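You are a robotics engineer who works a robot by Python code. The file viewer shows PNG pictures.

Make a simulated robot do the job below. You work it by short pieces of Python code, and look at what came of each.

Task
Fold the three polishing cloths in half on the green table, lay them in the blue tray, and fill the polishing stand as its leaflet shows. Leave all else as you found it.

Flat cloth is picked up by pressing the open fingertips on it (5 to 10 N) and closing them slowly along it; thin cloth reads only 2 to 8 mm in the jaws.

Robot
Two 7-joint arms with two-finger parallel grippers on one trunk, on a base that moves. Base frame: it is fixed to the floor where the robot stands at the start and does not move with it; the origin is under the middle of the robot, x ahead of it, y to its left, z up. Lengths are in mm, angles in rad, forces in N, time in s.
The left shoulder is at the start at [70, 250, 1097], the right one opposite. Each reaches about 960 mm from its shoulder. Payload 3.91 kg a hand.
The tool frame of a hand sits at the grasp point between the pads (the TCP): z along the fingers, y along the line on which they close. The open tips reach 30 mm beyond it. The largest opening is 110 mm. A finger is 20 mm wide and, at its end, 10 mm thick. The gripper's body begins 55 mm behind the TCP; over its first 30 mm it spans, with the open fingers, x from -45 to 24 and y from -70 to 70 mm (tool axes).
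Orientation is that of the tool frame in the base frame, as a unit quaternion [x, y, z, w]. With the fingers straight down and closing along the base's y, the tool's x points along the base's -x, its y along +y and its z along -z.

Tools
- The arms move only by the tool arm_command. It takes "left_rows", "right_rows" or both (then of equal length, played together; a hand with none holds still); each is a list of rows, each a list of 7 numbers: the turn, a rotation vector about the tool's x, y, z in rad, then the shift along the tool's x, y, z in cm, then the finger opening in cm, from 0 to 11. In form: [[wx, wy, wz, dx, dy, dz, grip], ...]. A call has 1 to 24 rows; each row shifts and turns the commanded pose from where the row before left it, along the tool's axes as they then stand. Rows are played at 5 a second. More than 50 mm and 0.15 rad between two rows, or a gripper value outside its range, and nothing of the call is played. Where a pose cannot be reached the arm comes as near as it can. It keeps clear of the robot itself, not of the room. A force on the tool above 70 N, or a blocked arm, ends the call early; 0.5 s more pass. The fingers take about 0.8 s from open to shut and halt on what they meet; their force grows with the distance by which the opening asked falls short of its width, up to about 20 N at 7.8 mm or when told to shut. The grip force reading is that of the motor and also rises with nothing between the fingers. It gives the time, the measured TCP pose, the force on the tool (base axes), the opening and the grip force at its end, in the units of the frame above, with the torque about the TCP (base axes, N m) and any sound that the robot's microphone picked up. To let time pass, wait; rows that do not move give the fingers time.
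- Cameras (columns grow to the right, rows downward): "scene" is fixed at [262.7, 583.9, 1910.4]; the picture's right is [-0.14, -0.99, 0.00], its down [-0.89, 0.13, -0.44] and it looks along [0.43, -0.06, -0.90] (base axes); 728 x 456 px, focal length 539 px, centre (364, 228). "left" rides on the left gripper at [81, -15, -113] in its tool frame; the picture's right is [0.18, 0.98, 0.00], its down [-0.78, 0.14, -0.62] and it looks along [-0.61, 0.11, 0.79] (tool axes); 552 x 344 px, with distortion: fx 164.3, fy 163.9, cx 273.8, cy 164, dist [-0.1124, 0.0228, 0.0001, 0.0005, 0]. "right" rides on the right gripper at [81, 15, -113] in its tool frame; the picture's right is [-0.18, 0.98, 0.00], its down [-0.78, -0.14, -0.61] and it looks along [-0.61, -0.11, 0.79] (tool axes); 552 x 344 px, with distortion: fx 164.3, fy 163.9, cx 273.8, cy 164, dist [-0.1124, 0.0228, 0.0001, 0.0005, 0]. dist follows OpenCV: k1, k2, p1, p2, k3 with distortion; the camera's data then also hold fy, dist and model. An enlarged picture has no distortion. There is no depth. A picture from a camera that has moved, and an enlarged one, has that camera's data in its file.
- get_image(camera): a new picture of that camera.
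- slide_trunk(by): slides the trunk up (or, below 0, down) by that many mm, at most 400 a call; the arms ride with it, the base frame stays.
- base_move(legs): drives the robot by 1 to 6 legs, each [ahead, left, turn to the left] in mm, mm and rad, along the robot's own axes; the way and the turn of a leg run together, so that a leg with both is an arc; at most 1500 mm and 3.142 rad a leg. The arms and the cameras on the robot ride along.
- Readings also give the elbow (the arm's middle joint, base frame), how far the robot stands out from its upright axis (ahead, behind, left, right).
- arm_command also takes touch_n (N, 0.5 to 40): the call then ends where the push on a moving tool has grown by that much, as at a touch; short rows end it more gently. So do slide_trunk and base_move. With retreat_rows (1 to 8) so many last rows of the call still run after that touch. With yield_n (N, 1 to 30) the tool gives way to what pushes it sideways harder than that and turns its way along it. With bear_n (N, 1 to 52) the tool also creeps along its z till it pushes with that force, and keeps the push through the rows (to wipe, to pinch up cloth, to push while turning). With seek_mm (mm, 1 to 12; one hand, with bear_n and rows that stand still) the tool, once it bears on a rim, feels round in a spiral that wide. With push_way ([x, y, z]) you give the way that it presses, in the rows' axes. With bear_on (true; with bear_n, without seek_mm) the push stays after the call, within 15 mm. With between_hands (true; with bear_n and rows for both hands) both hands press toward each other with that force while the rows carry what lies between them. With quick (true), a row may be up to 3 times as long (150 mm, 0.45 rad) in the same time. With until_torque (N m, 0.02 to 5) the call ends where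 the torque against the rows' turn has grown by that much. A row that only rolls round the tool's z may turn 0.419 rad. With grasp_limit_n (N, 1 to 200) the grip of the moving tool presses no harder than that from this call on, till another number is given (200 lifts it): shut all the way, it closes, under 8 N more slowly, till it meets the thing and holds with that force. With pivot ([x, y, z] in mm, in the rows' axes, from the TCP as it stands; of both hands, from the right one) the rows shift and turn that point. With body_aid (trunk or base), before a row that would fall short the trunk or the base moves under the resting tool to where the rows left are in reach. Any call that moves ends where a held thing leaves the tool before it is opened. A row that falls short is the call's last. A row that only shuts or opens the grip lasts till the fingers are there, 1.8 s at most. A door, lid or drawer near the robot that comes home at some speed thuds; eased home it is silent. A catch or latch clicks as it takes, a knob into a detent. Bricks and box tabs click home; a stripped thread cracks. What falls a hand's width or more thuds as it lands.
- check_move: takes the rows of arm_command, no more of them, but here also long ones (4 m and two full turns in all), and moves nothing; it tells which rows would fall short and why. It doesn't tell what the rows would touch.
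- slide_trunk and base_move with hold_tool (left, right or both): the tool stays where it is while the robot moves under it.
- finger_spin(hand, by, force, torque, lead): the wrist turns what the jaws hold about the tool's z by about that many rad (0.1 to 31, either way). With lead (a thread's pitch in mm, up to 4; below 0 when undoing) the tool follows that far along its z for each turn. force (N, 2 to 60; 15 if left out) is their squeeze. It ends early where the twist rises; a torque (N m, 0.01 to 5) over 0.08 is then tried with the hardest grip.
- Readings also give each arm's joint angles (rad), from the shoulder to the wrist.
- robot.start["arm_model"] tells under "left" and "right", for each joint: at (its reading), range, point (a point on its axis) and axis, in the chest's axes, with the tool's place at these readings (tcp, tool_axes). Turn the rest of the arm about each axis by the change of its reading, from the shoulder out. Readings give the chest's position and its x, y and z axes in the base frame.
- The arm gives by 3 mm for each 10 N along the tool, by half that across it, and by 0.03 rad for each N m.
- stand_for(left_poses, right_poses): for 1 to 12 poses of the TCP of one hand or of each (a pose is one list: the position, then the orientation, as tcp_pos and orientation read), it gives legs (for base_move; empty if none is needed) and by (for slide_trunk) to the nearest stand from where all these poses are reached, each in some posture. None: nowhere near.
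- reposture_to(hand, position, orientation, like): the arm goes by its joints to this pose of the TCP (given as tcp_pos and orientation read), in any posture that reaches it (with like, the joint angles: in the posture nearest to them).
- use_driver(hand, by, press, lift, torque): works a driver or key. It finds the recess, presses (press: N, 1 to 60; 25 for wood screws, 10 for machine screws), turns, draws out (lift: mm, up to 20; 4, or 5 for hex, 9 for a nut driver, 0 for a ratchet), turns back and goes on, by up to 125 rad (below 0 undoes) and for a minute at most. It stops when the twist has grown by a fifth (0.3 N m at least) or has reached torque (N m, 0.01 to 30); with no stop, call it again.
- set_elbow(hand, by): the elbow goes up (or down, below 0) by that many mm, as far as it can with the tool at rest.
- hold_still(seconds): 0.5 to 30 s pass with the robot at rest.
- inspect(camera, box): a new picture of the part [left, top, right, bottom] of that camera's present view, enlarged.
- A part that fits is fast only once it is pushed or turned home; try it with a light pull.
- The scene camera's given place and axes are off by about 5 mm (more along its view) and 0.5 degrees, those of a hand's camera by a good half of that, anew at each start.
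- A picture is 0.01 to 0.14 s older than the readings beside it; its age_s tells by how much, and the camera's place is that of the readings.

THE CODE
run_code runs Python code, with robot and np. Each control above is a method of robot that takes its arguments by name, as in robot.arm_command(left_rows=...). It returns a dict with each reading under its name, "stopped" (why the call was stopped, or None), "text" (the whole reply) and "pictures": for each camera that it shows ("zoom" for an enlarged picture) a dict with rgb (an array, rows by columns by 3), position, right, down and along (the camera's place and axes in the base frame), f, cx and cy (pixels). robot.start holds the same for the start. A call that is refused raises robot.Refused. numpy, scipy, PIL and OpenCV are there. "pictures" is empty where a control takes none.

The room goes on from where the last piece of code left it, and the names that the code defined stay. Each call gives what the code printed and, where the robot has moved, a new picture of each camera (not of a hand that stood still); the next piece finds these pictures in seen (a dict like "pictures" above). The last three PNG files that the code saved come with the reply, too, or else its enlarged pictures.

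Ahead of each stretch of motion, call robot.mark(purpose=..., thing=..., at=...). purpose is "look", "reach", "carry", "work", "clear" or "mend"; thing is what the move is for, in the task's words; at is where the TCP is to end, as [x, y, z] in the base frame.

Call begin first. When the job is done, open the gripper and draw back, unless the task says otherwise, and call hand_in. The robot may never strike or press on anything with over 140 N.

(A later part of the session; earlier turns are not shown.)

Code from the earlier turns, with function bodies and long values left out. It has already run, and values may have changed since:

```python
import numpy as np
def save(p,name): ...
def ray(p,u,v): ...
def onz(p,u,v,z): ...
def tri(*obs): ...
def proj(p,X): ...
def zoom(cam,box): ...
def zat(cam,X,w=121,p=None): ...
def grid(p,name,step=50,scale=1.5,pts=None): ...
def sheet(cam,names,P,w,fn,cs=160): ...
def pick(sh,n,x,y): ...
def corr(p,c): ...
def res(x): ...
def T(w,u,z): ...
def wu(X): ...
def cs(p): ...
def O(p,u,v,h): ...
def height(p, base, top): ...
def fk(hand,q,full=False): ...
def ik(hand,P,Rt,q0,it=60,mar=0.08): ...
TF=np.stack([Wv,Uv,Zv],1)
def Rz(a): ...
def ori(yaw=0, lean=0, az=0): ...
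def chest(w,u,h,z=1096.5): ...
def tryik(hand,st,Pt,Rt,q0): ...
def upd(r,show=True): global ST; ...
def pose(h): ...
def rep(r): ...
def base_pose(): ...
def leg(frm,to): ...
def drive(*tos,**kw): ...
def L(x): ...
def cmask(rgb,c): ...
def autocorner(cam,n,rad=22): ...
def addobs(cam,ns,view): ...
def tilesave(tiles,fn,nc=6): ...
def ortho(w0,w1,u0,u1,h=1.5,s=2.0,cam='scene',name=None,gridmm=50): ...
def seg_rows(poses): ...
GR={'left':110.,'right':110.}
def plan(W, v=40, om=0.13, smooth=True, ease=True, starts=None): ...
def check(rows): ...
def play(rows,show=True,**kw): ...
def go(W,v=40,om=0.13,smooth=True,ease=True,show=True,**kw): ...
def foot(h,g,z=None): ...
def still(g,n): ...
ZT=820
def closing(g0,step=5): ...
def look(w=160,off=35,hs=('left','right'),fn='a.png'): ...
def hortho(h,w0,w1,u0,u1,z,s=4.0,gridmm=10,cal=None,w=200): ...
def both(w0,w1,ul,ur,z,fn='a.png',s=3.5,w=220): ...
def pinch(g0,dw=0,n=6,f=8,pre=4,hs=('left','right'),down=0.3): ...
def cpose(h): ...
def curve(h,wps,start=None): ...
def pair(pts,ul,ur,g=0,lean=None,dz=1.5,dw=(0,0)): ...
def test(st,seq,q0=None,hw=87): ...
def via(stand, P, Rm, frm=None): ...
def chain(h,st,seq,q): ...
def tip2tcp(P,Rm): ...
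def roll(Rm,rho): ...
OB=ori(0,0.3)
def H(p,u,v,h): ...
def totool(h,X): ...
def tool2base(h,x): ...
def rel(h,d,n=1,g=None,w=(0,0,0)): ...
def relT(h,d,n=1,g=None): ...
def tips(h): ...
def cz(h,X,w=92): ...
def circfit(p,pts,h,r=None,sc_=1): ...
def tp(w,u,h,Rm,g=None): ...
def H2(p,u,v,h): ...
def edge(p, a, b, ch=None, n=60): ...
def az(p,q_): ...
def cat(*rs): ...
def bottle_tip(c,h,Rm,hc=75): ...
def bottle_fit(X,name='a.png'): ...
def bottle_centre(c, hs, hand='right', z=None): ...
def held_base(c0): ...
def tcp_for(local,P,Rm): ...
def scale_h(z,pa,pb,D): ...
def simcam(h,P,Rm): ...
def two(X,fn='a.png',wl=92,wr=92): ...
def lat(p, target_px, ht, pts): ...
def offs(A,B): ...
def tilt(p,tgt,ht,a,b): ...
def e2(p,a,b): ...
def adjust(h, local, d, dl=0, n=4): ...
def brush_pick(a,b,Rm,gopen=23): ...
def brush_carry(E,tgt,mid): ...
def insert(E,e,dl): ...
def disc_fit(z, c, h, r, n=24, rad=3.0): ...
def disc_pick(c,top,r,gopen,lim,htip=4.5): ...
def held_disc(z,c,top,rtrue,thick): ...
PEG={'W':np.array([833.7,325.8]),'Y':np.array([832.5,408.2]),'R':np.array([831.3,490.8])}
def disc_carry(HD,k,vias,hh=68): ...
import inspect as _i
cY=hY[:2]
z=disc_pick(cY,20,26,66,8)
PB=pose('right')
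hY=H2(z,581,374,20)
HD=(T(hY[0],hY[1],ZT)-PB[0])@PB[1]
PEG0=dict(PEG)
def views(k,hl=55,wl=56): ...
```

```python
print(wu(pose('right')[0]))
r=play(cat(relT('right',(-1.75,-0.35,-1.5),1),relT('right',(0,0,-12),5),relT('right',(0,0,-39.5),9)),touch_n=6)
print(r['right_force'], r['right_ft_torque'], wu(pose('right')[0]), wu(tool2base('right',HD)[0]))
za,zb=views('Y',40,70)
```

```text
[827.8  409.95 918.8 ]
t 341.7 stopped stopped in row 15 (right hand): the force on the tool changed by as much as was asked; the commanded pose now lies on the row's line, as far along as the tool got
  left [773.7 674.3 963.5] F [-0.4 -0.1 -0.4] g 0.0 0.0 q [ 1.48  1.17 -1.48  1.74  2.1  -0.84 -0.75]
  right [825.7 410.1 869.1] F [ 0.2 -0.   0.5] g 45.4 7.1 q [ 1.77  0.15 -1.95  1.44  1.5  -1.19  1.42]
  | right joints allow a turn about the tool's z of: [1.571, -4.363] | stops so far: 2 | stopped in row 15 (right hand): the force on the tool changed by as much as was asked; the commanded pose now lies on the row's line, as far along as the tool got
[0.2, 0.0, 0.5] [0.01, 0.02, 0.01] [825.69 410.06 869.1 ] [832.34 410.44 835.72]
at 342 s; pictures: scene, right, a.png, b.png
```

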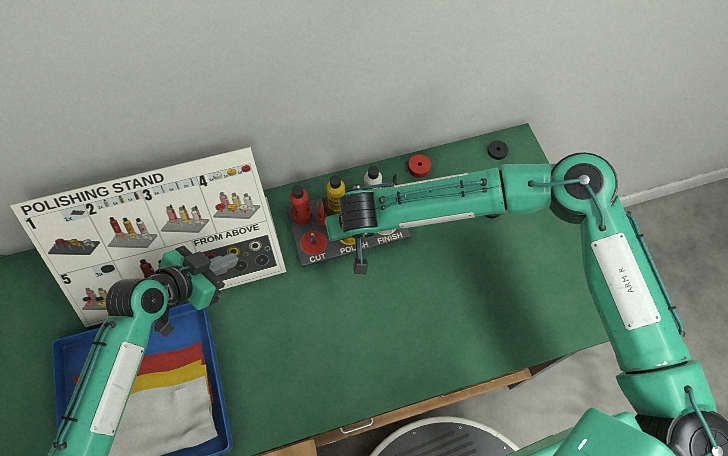

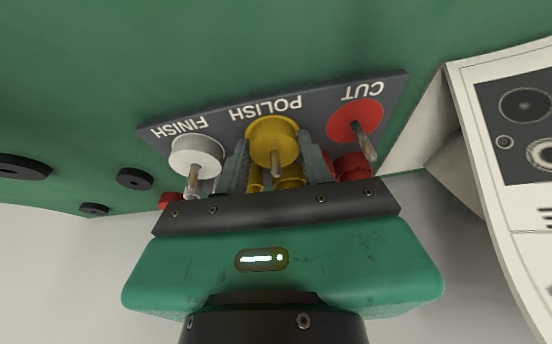

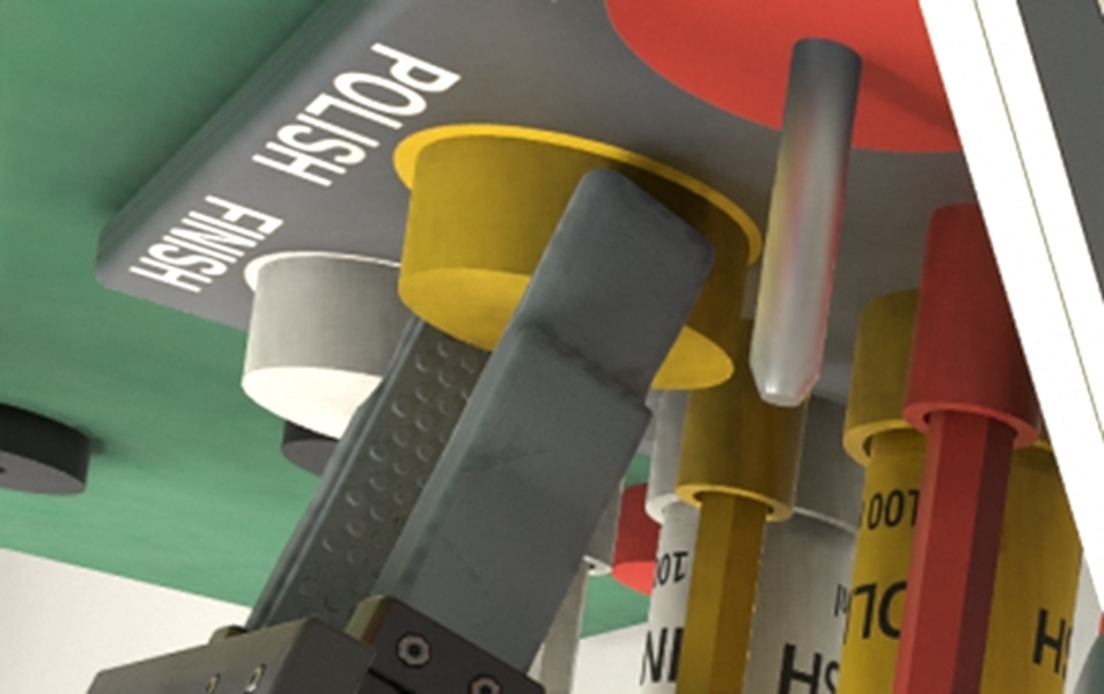

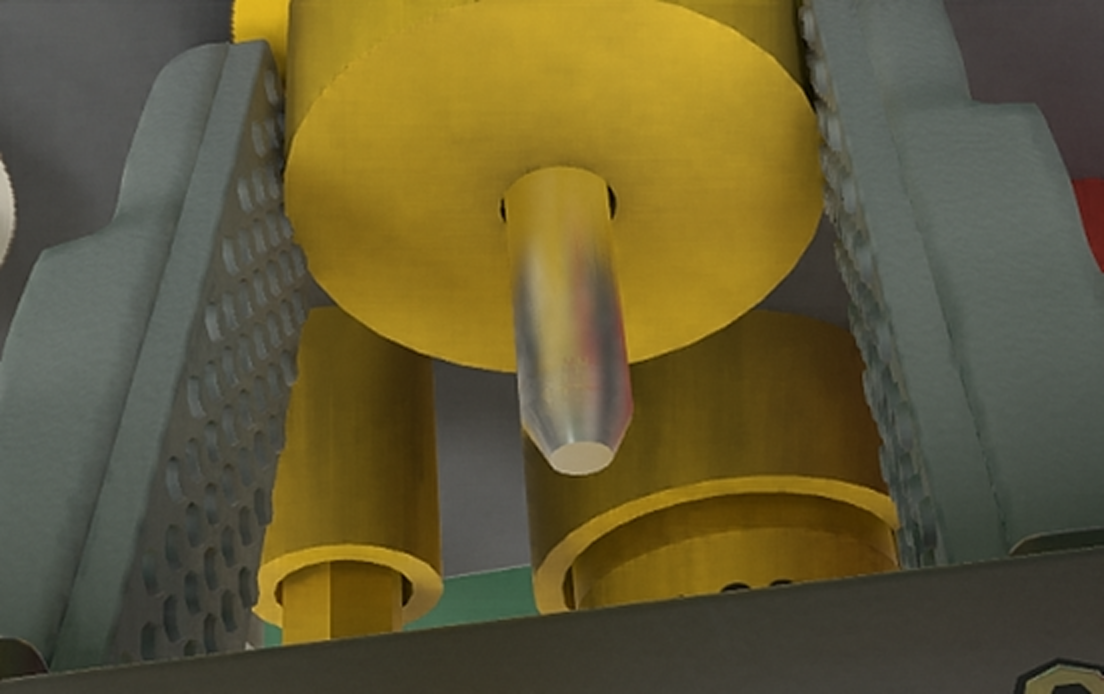

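```python
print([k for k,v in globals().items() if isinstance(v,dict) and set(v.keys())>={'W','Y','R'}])
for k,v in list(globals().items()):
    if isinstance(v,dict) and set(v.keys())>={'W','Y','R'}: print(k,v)
p=robot.get_image(camera='right')['pictures']['right']; P0,Rm=pose('right')
for px in [(165,203),(398,178),(151,236),(401,211),(157,238),(400,213),(121,300),(443,285)]:
    o,d=ray(p,*px); o=Rm.T@(o-P0); d=Rm.T@d
    print(px,[np.round(o+d*(x-o[0])/d[0],0) for x in (24,32)])
```

```text
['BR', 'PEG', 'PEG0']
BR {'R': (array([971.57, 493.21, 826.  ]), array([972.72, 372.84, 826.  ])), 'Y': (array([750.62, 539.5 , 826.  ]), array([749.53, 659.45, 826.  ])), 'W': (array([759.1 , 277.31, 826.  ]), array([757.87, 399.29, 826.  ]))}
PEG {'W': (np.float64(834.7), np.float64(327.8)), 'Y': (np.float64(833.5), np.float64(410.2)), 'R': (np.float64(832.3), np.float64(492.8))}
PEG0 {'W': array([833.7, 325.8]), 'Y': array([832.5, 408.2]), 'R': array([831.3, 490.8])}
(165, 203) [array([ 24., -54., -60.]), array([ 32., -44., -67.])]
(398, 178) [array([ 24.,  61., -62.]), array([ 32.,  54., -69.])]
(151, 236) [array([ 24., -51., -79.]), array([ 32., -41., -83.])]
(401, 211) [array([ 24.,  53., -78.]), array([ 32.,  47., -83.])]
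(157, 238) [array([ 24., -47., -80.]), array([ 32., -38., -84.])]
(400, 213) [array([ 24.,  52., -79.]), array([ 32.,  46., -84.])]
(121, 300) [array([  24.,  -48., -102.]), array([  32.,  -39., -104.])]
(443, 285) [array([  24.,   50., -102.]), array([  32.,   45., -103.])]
at 342 s; pictures: none, as the robot has not moved
```

```python
for h in (40,45,50): print(h,H2(zb,350,585,h))
t0=tips('right'); print(t0)
cR=(953,203)
W={'right':[tp(t0[0]-3,t0[1],46,OB,62),tp(806,385,76,OB,66),tp(800,260,76,OB,66),tp(850,196,68,OB,66),tp(*bottle_tip(cR,50,OB,12),OB,66)]}
GR['right']=62
rows=plan(W,v=[22,30,44,40,32]); c=check(rows); GR['right']=0
print(np.round(np.array(rows['right_rows']),2))
```

```text
40 [887.07 377.89 860.  ]
45 [877.63 380.47 865.  ]
50 [868.19 383.05 870.  ]
[834.67 410.12 840.48]
check: every row is in reach
[[ 0.    0.   -0.   -0.27  0.01 -1.05  6.2 ]
 [ 0.    0.   -0.   -0.15 -0.11 -2.14  6.27]
 [ 0.    0.    0.    1.22 -1.64 -2.63  6.51]
 [ 0.    0.    0.    0.5  -2.76 -0.41  6.6 ]
 [ 0.    0.    0.    0.24 -4.57 -0.07  6.6 ]
 [ 0.    0.    0.    0.11 -4.7  -0.03  6.6 ]
 [ 0.    0.    0.   -0.73 -3.86  0.36  6.6 ]
 [ 0.    0.    0.   -2.61 -3.29  1.28  6.6 ]
 [ 0.    0.    0.   -2.52 -0.48  1.28  6.6 ]
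 [ 0.    0.    0.   -2.58  0.09  1.38  6.6 ]
 [ 0.    0.    0.   -2.8   0.32  1.53  6.6 ]
 [ 0.    0.    0.   -1.48  0.29  0.82  6.6 ]]
at 342 s; pictures: scene
```

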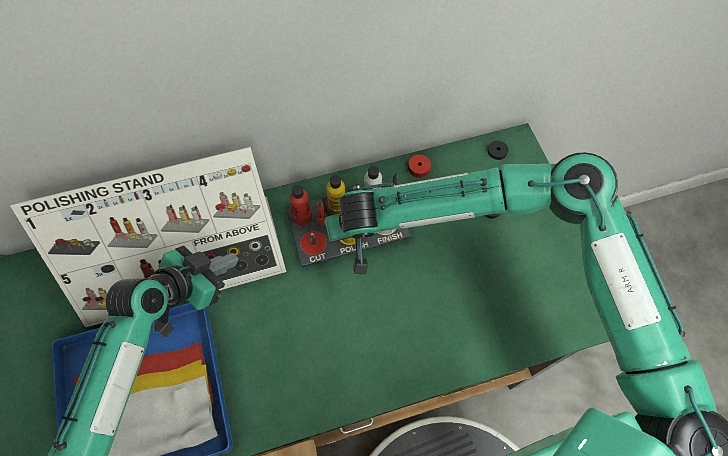

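```python
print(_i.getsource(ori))
OG=ori(0.25,0.3); print(np.round(TF.T@OG,3))
assert abs((TF.T@OG)[2,1])<1e-6
robot.mark(purpose='clear',thing='yellow pad',at=L(T(t0[0]-20,t0[1],ZT+75)))
play({'right_rows':still(62,1)},show=False)
robot.mark(purpose='reach',thing='red pad',at=L(tp(*bottle_tip(cR,50,OG,12),OG,66)[0]))
W={'right':[tp(t0[0]-3,t0[1],46,OB,62),tp(806,385,76,OB,66),tp(800,260,76,ori(0.1,0.3),66),tp(850,192,68,OG,66),tp(*bottle_tip(cR,50,OG,12),OG,66)]}
rows=plan(W,v=[22,30,44,40,32]); c=check(rows)
if 'every row' in c['text']:
    play(rows)
    z=cz('right',T(cR[0],cR[1],ZT+20),100); grid(z,'a.png',step=0,scale=2)
    a=cz('left',T(880,300,ZT+90),170); grid(a,'b.png',step=0,scale=2)
```

```text
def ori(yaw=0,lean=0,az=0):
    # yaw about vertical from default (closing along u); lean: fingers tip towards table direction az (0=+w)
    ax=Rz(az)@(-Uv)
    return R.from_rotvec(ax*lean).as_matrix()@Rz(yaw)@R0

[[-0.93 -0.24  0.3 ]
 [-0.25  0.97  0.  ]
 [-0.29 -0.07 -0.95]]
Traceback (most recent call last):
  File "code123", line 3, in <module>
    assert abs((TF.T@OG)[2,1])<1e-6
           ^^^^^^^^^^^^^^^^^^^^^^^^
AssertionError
at 342 s; pictures: none, as the robot has not moved
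```

```python
OG=ori(0.25,0.3,0.25); assert abs((TF.T@OG)[2,1])<1e-6
robot.mark(purpose='clear',thing='yellow pad',at=L(T(t0[0]-20,t0[1],ZT+75)))
play({'right_rows':still(62,1)},show=False)
robot.mark(purpose='reach',thing='red pad',at=L(tp(*bottle_tip(cR,50,OG,12),OG,66)[0]))
W={'right':[tp(t0[0]-3,t0[1],46,OB,62),tp(806,385,76,OB,66),tp(800,260,76,ori(0.1,0.3,0.1),66),tp(850,192,68,OG,66),tp(*bottle_tip(cR,50,OG,12),OG,66)]}
rows=plan(W,v=[22,30,44,40,32]); c=check(rows)
if 'every row' in c['text']:
    play(rows)
    z=cz('right',T(cR[0],cR[1],ZT+20),100); grid(z,'a.png',step=0,scale=2)
    a=cz('left',T(880,300,ZT+90),170); grid(a,'b.png',step=0,scale=2)
```

```text
check: every row is in reach
t 346.2 stopped None
  left [773.6 674.1 963.7] F [-0.5 -0.3 -0.4] g 0.0 0.0 q [ 1.48  1.17 -1.48  1.74  2.1  -0.84 -0.75]
  right [932.4 198.2 899.6] F [-0.2  0.4  0.3] g 65.6 0.1 q [ 1.78  0.54 -1.93  1.37  1.6  -1.12  0.68]
  | right joints allow a turn about the tool's z of: [2.269, -3.665] | stops so far: 2
at 346 s; pictures: scene, right, a.png, b.png
```

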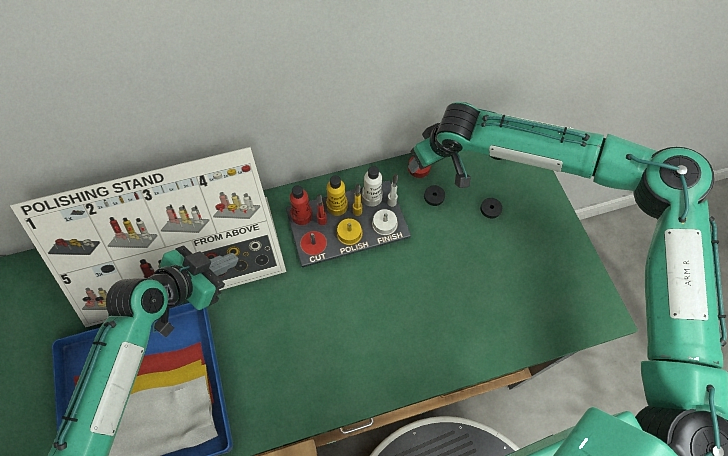

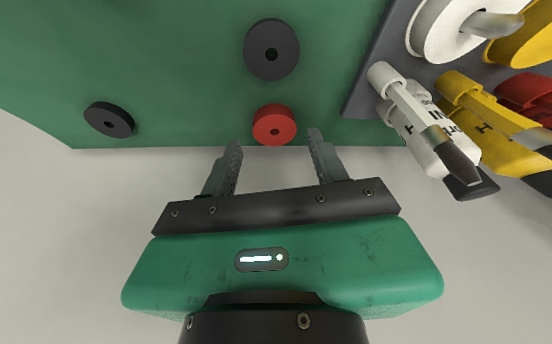

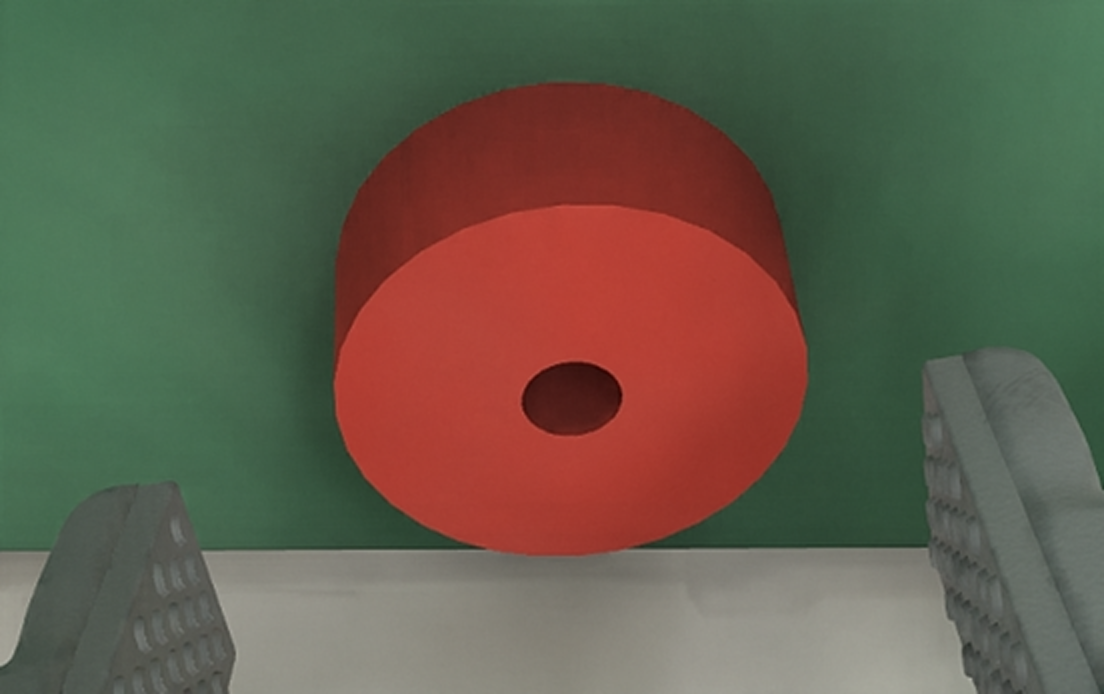

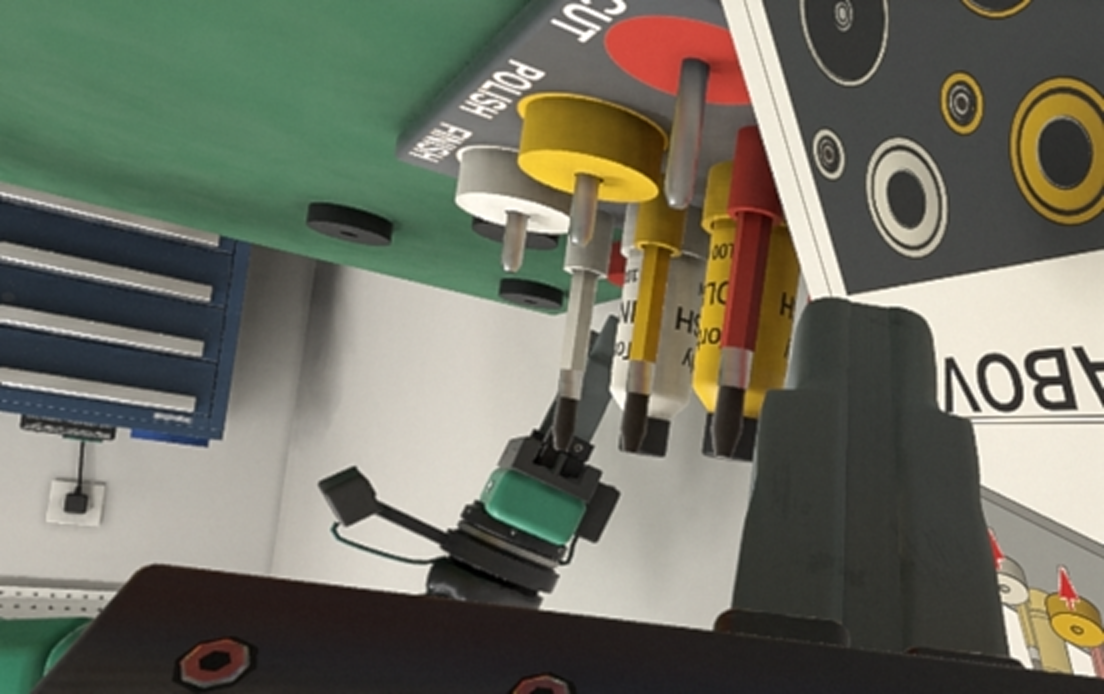

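```python
hR=H2(z,572,398.5,20); print(hR, disc_fit(z,hR[:2],20,25.2))
zk=cz('right',T(872,194,ZT+12),100); print('K1',disc_fit(zk,(872,194),12,24,rad=5))
zk3=cz('right',T(950,5,ZT+12),100); print('K3',disc_fit(zk3,(950,5),12,24,rad=6)); grid(zk,'b.png',step=0,scale=2)
def disc_pick2(c,top,Rm,gopen,lim,htip=4.5,hc=None):
    hc=hc or top*0.6
    go({'right':[tp(*bottle_tip(c,htip+9,Rm,hc),Rm,gopen)]},v=18,show=False)
    t0=tips('right'); tgt=np.array(bottle_tip(c,htip,Rm,hc))+[0,0,ZT]
    rr=play(relT('right',tgt-t0,3),touch_n=2.5,show=False)
    if rr['stopped']: print('touched at',tips('right')); play(relT('right',(0,0,1.2),1),show=False)
    play({'right_rows':still(0,2)},grasp_limit_n=lim)
    return cz('right',T(c[0],c[1],ZT+top),100)
cR=hR[:2]
robot.mark(purpose='reach',thing='red pad',at=L(tp(*bottle_tip(cR,4.5,OG,12),OG,66)[0]))
z=disc_pick2(cR,20,OG,66,6.5); PB=pose('right'); grid(z,'a.png',step=0,scale=2)
```

```text
[955.35 203.45 840.  ] (array([955.42, 203.33]), np.float64(25.568076963200856), np.float64(0.17))
K1 (array([874.36, 194.07]), np.float64(23.81684986257199), np.float64(0.06))
K3 (array([953.21,   1.96]), np.float64(24.633206881932715), np.float64(0.3))
t 350.3 stopped None
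  left [773.7 674.2 963.6] F [-0.2 -0.2 -0.4] g 0.0 0.1 q [ 1.48  1.17 -1.48  1.74  2.1  -0.84 -0.75]
  right [949.  202.1 853.5] F [-0.3  0.   0.5] g 48.0 4.5 q [ 1.7   0.5  -1.95  1.28  1.59 -1.05  0.66]
  | right joints allow a turn about the tool's z of: [2.269, -3.665] | stops so far: 2
at 350 s; pictures: scene, right, b.png, a.png
```

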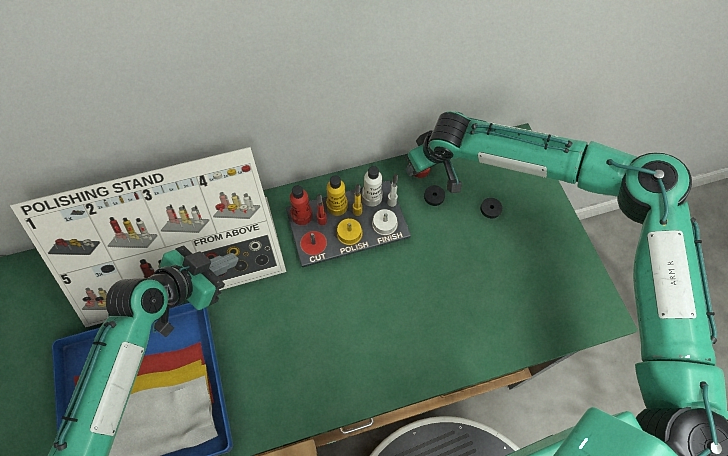

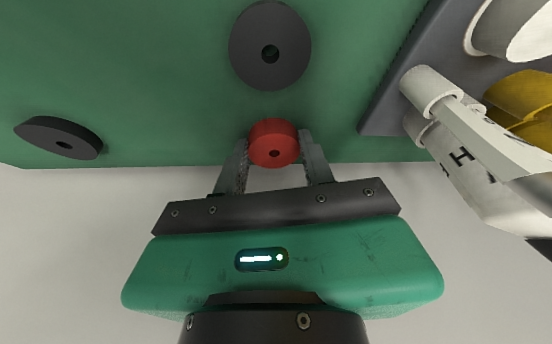

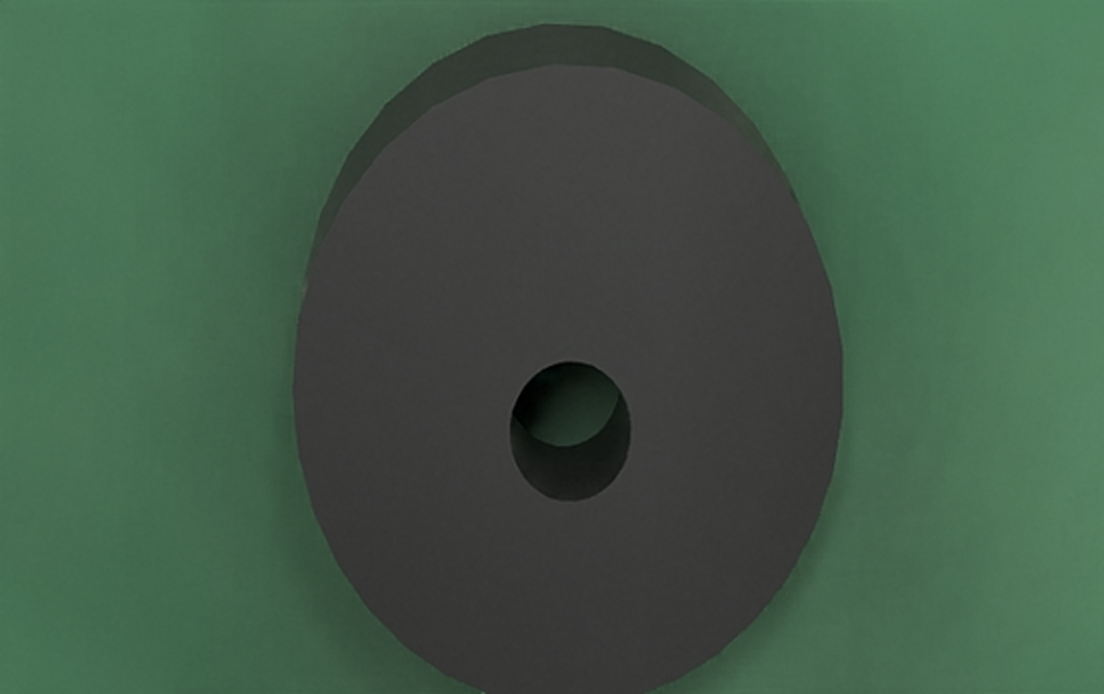

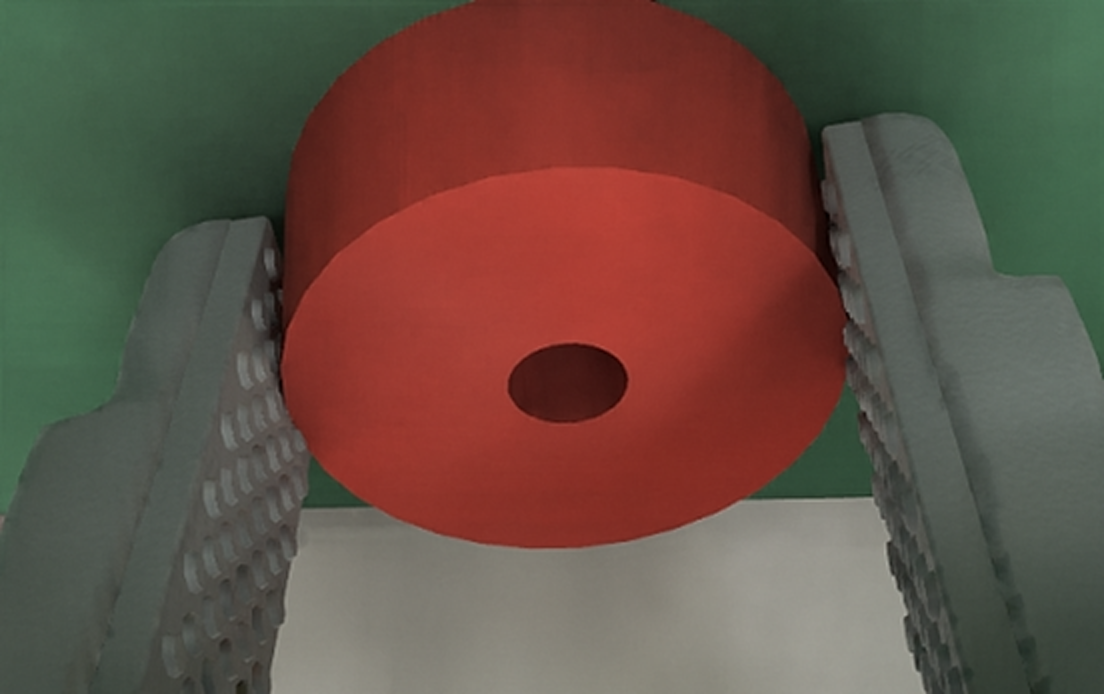

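```python
hR=H2(z,568,383,20); HD=(T(hR[0],hR[1],ZT)-PB[0])@PB[1]; print(hR,HD)
PEG['Y']=(832.3,410.2); PEG['R']=(831.0,492.8); PEG['W']=(834.0,327.7)
def disc_carry2(HD,k,vias,hh,R0_,v=None):
    b=wu(tool2base('right',HD)[0]); P=[((b[0]-3,b[1]-0,ZT+28),R0_)]+[((w,u,ZT+h),Rm) for w,u,h,Rm in vias]+[((PEG[k][0],PEG[k][1],ZT+hh),OB)]
    rows=plan({'right':[(tcp_for(HD,p,Rm),Rm,0) for p,Rm in P]},v=[18]+[38]*len(vias)+[24]); c=check(rows)
    if 'every row' in c['text']:
        play(rows); print(wu(tool2base('right',HD)[0])); return True
robot.mark(purpose='carry',thing='red pad onto the red peg',at=L(tcp_for(HD,(PEG['R'][0],PEG['R'][1],ZT+15),OB)))
if disc_carry2(HD,'R',[(880,188,62,OG),(812,222,74,ori(0.12,0.3,0.12)),(796,330,77,OB),(800,430,77,OB),(824,482,75,OB)],68,OG):
    za,zb=views('R',58,76)
```

```text
[955.86 203.69 840.  ] [ 3.24 -0.2  34.07]
check: every row is in reach
t 353.8 stopped None
  left [773.6 674.  963.8] F [-0.5 -0.   0. ] g 0.0 0.0 q [ 1.48  1.17 -1.48  1.74  2.1  -0.84 -0.74]
  right [824.6 493.5 921.5] F [-0.2 -0.3  0.5] g 46.1 5.7 q [ 1.8  -0.04 -1.88  1.22  1.6  -1.29  1.37]
  | right joints allow a turn about the tool's z of: [1.571, -4.363] | stops so far: 2
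[831.51 493.16 887.99]
at 354 s; pictures: scene, right, a.png, b.png
```

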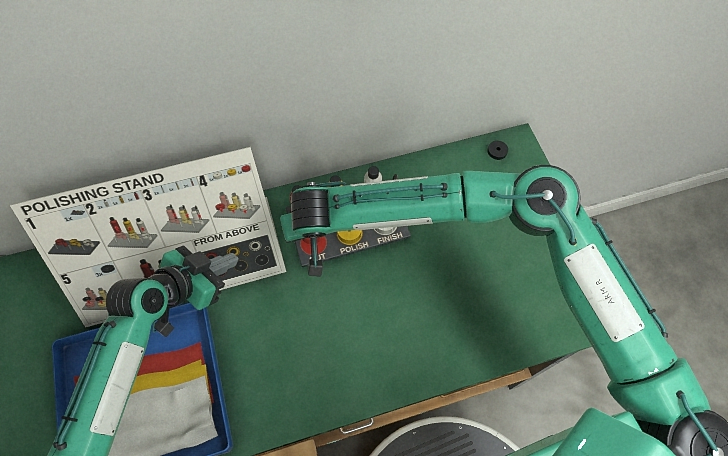

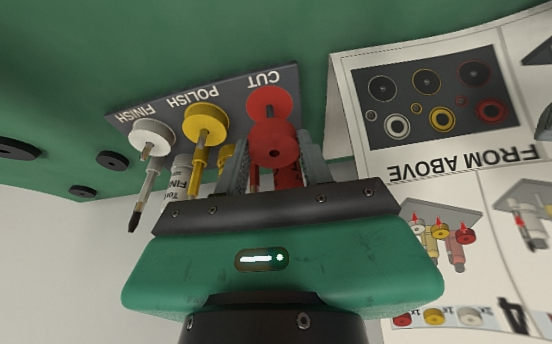

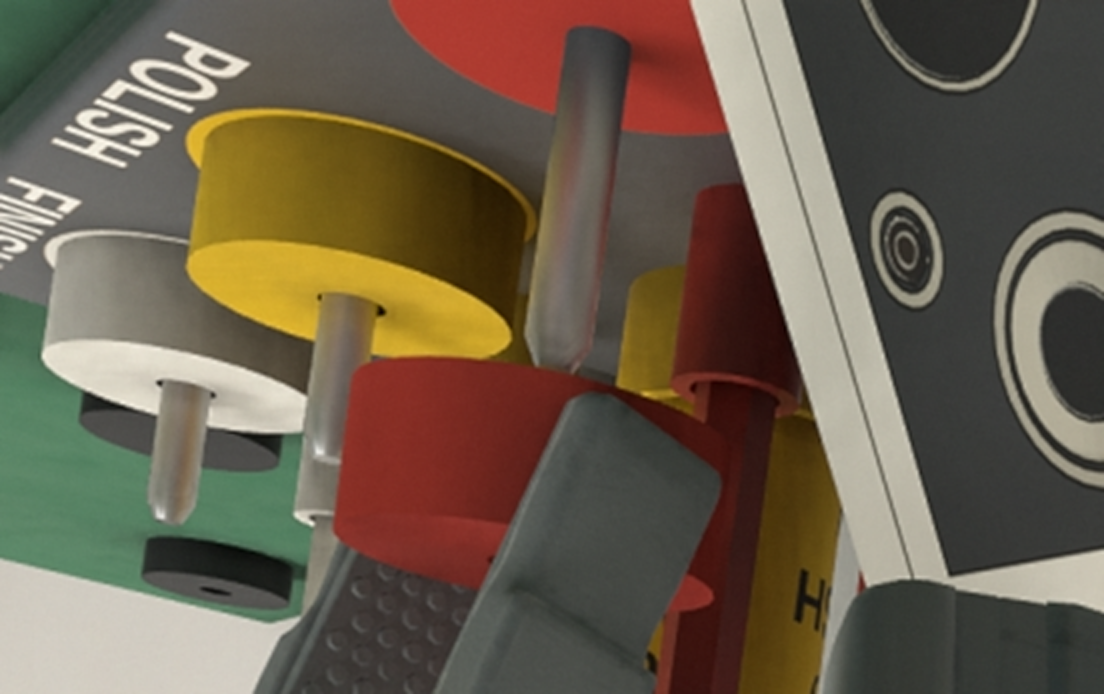

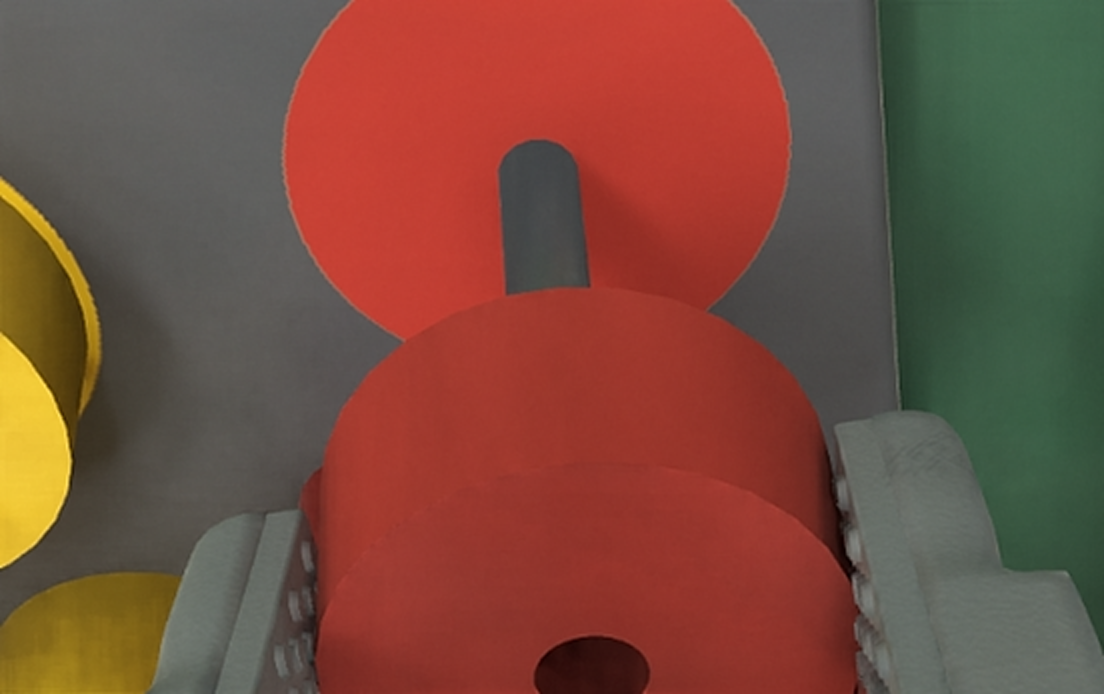

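```python
n1=lat(za,(561,325),55,[(540,409)])[0]; n2=lat(zb,(539,185),15,[(592,674)])[0]
e=np.linalg.solve(np.array([n1,n2]),[-1.15,0.85]); print(n1,n2,e)
r=play(cat(relT('right',(-e[0],-e[1],-3),1),relT('right',(0,0,-12),5),relT('right',(0,0,-39.5),9)),touch_n=6)
print(r['right_force'], r['right_ft_torque'], wu(pose('right')[0]), wu(tool2base('right',HD)[0]))
za,zb=views('R',40,90)
```

```text
[0.9  0.44] [0.15 0.99] [-1.83  1.14]
t 357.1 stopped None
  left [773.6 674.2 963.7] F [-0.3 -0.3 -0.4] g 0.0 0.1 q [ 1.48  1.17 -1.48  1.74  2.1  -0.84 -0.75]
  right [827.2 492.6 868.7] F [ 0.4 -0.7  3.1] g 45.8 5.5 q [ 1.73 -0.05 -1.93  1.21  1.54 -1.22  1.39]
  | right joints allow a turn about the tool's z of: [1.571, -4.363] | stops so far: 2
[0.5, -0.6, 3.1] [-0.03, -0.11, 0.01] [827.15 492.6  868.7 ] [834.18 492.27 835.2 ]
at 357 s; pictures: scene, right, a.png, b.png
```

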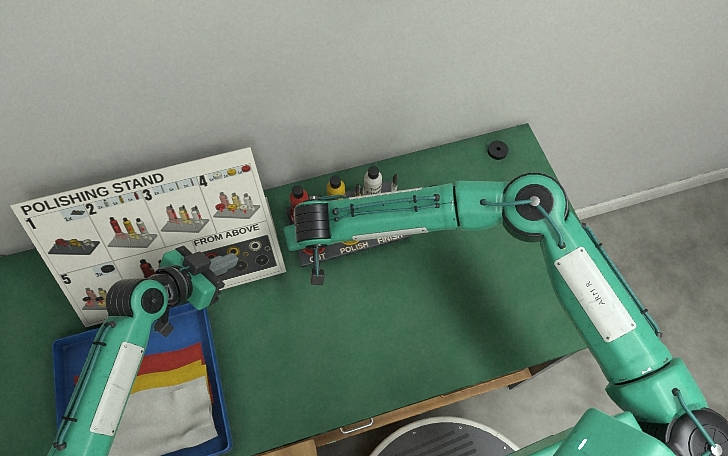

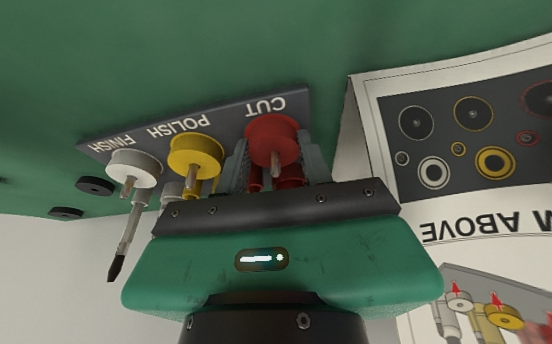

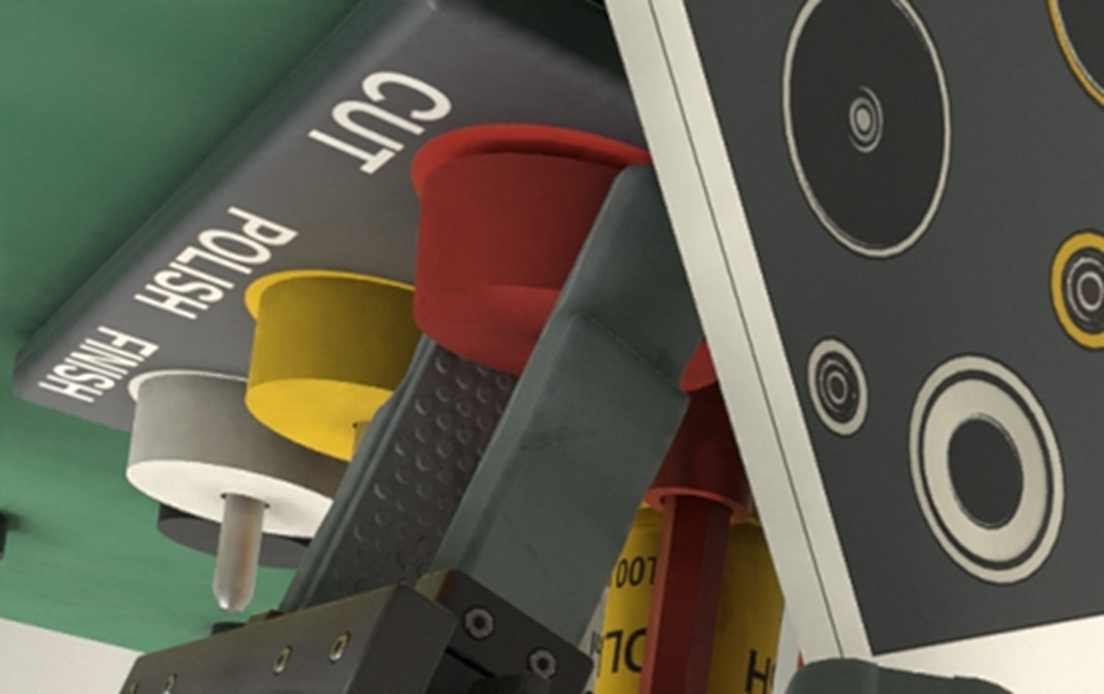

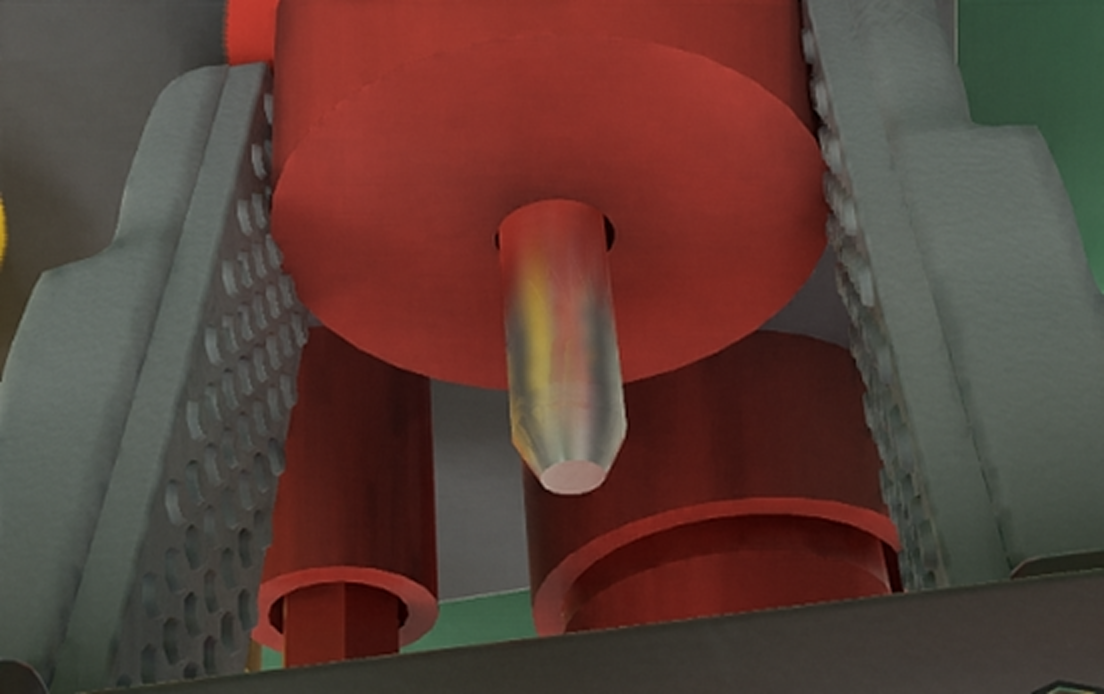

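```python
t0=tips('right'); print(t0)
PEG['R']=(832.3,492.3)
cK=(874.4,194.1)
robot.mark(purpose='clear',thing='red pad',at=L(T(t0[0]-20,t0[1],ZT+75)))
play({'right_rows':still(62,1)},show=False)
robot.mark(purpose='reach',thing='first black disc',at=L(tp(*bottle_tip(cK,42,OB,8),OB,64)[0]))
W={'right':[tp(t0[0]-3,t0[1],46,OB,62),tp(806,468,76,OB,64),tp(798,320,76,OB,64),tp(818,215,64,OB,64),tp(*bottle_tip(cK,42,OB,8),OB,64)]}
rows=plan(W,v=[22,30,44,40,28]); c=check(rows)
if 'every row' in c['text']:
    play(rows)
    z=cz('right',T(cK[0],cK[1],ZT+12),100); grid(z,'a.png',step=0,scale=2); print(disc_fit(z,cK,12,24))
    a=cz('left',T(828,450,ZT+45),110); grid(a,'b.png',step=0,scale=2)
```

```text
[836.07 492.47 840.06]
check: every row is in reach
t 361.0 stopped None
  left [773.7 673.9 963.7] F [-0.3 -0.3 -0.6] g 0.0 0.1 q [ 1.48  1.17 -1.48  1.74  2.1  -0.84 -0.75]
  right [854.4 193.5 890.1] F [-0.3 -0.1  0.4] g 64.6 0.2 q [ 1.85  0.62 -2.01  1.67  1.49 -1.14  1.18]
  | right joints allow a turn about the tool's z of: [1.745, -4.189] | stops so far: 2
(array([873.5 , 194.33]), np.float64(23.65948766916335), np.float64(0.18))
at 361 s; pictures: scene, right, a.png, b.png
```

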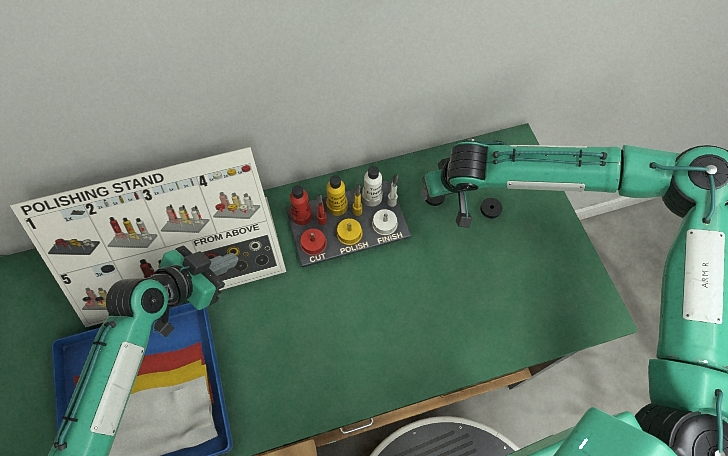

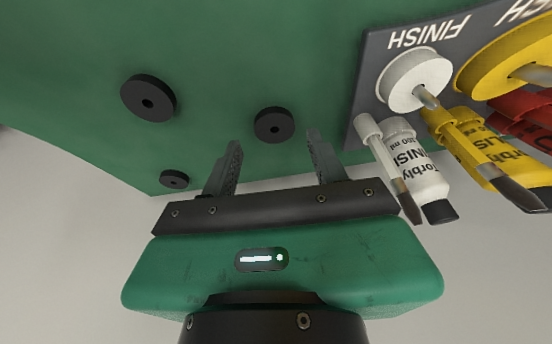

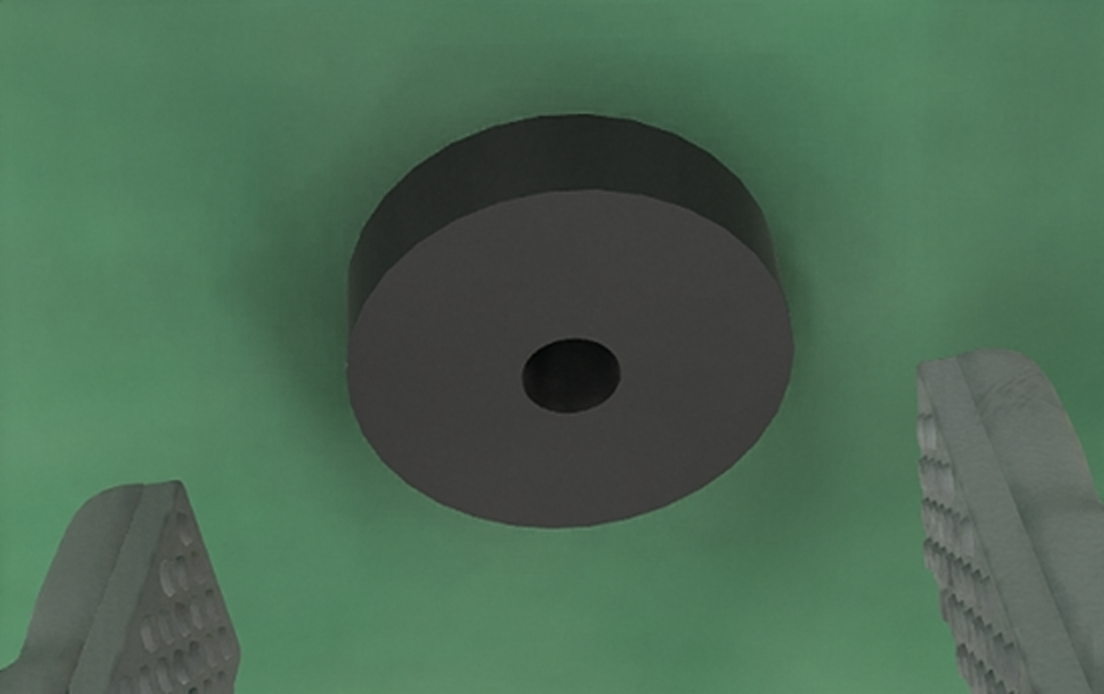

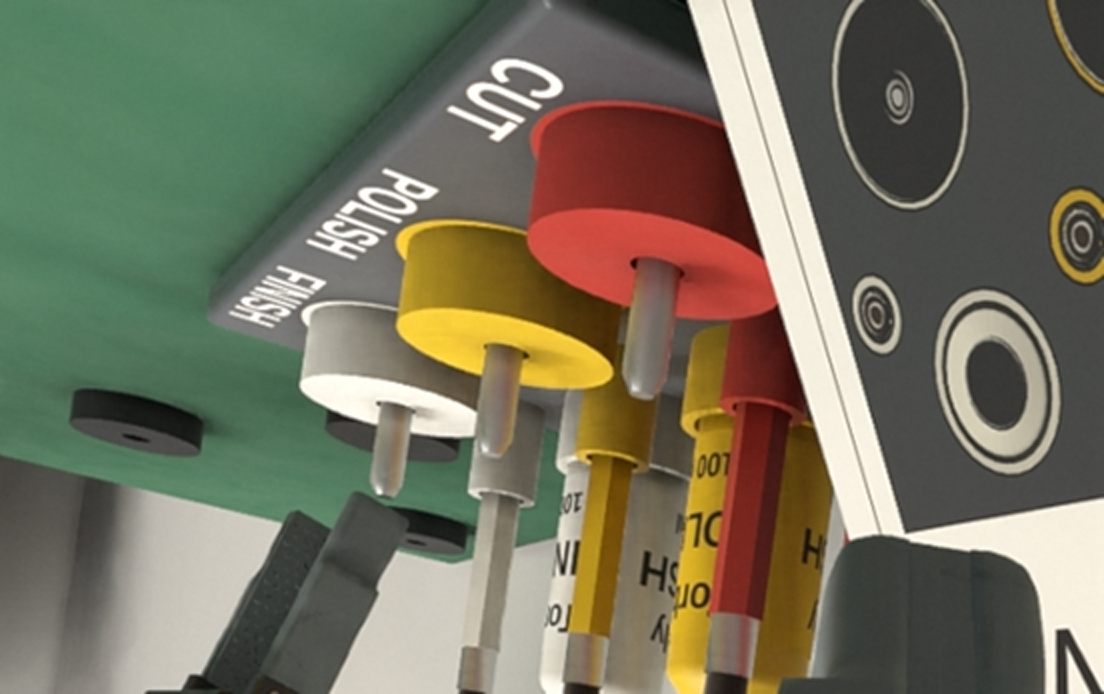

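```python
cK=(873.6,194.3)
robot.mark(purpose='reach',thing='first black disc',at=L(tp(*bottle_tip(cK,4.2,OB,7),OB,64)[0]))
z=disc_pick2(cK,12,OB,62,8,htip=4.2,hc=7); PB=pose('right'); grid(z,'a.png',step=0,scale=2)
```

```text
t 364.8 stopped None
  left [773.7 674.2 963.6] F [-0.3 -0.2 -0.6] g 0.0 0.1 q [ 1.48  1.17 -1.48  1.74  2.1  -0.84 -0.75]
  right [865.6 194.6 852.4] F [-0.1 -0.1  0.5] g 47.4 7.5 q [ 1.78  0.6  -2.02  1.62  1.44 -1.1   1.17]
  | right joints allow a turn about the tool's z of: [1.745, -4.189] | stops so far: 2
at 365 s; pictures: scene, right, a.png
```

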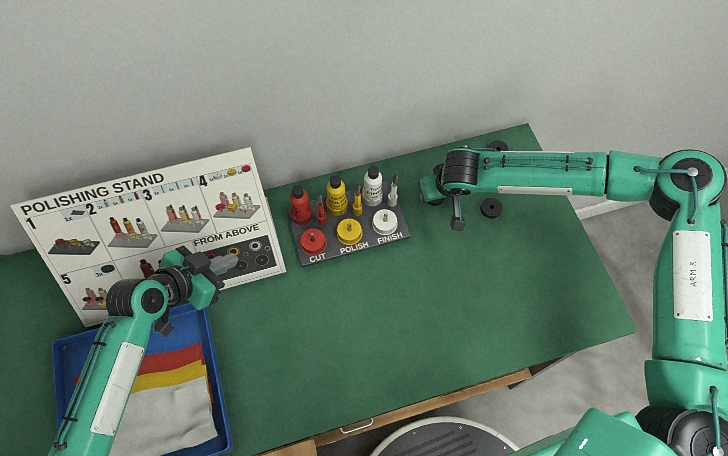

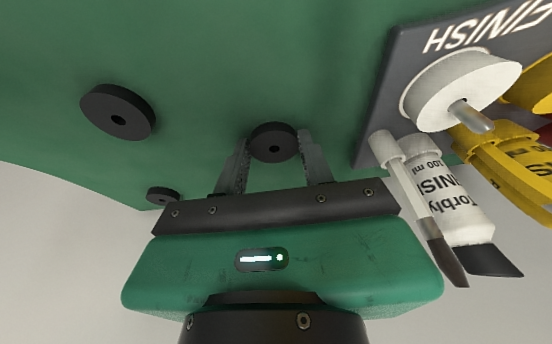

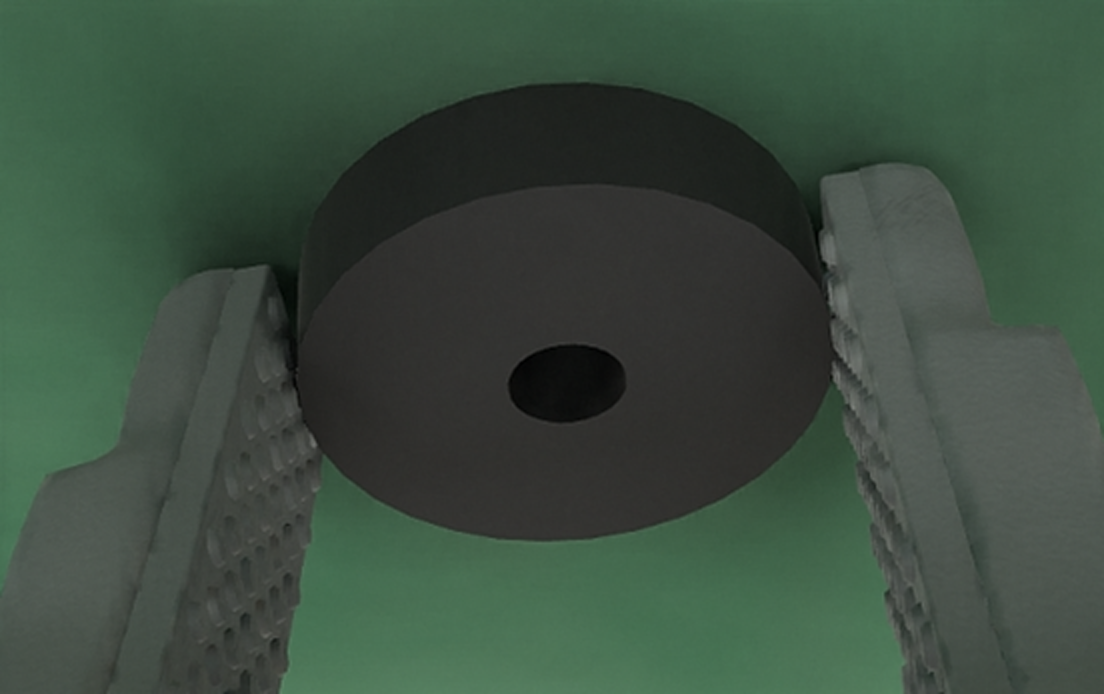

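```python
hK=H2(z,567.5,383.5,12); HD=(T(hK[0],hK[1],ZT)-PB[0])@PB[1]; print(hK,HD)
robot.mark(purpose='carry',thing='black disc onto the red pad',at=L(tcp_for(HD,(PEG['R'][0],PEG['R'][1],ZT+35),OB)))
if disc_carry2(HD,'R',[(822,222,68,OB),(796,330,77,OB),(800,430,77,OB),(825,482,76,OB)],70,OB):
    za,zb=views('R',58,76)
```

```text
[874.13 194.86 832.  ] [ 1.28  0.23 33.48]
check: every row is in reach
t 367.9 stopped None
  left [773.6 674.  963.7] F [-0.3 -0.2 -0.2] g 0.0 0.0 q [ 1.48  1.17 -1.48  1.74  2.1  -0.84 -0.74]
  right [823.3 493.2 921.5] F [-0.3 -0.2  0.2] g 47.4 7.5 q [ 1.8  -0.04 -1.87  1.23  1.59 -1.29  1.38]
  | right joints allow a turn about the tool's z of: [1.571, -4.363] | stops so far: 2
[832.04 493.46 889.15]
at 368 s; pictures: scene, right, a.png, b.png
```

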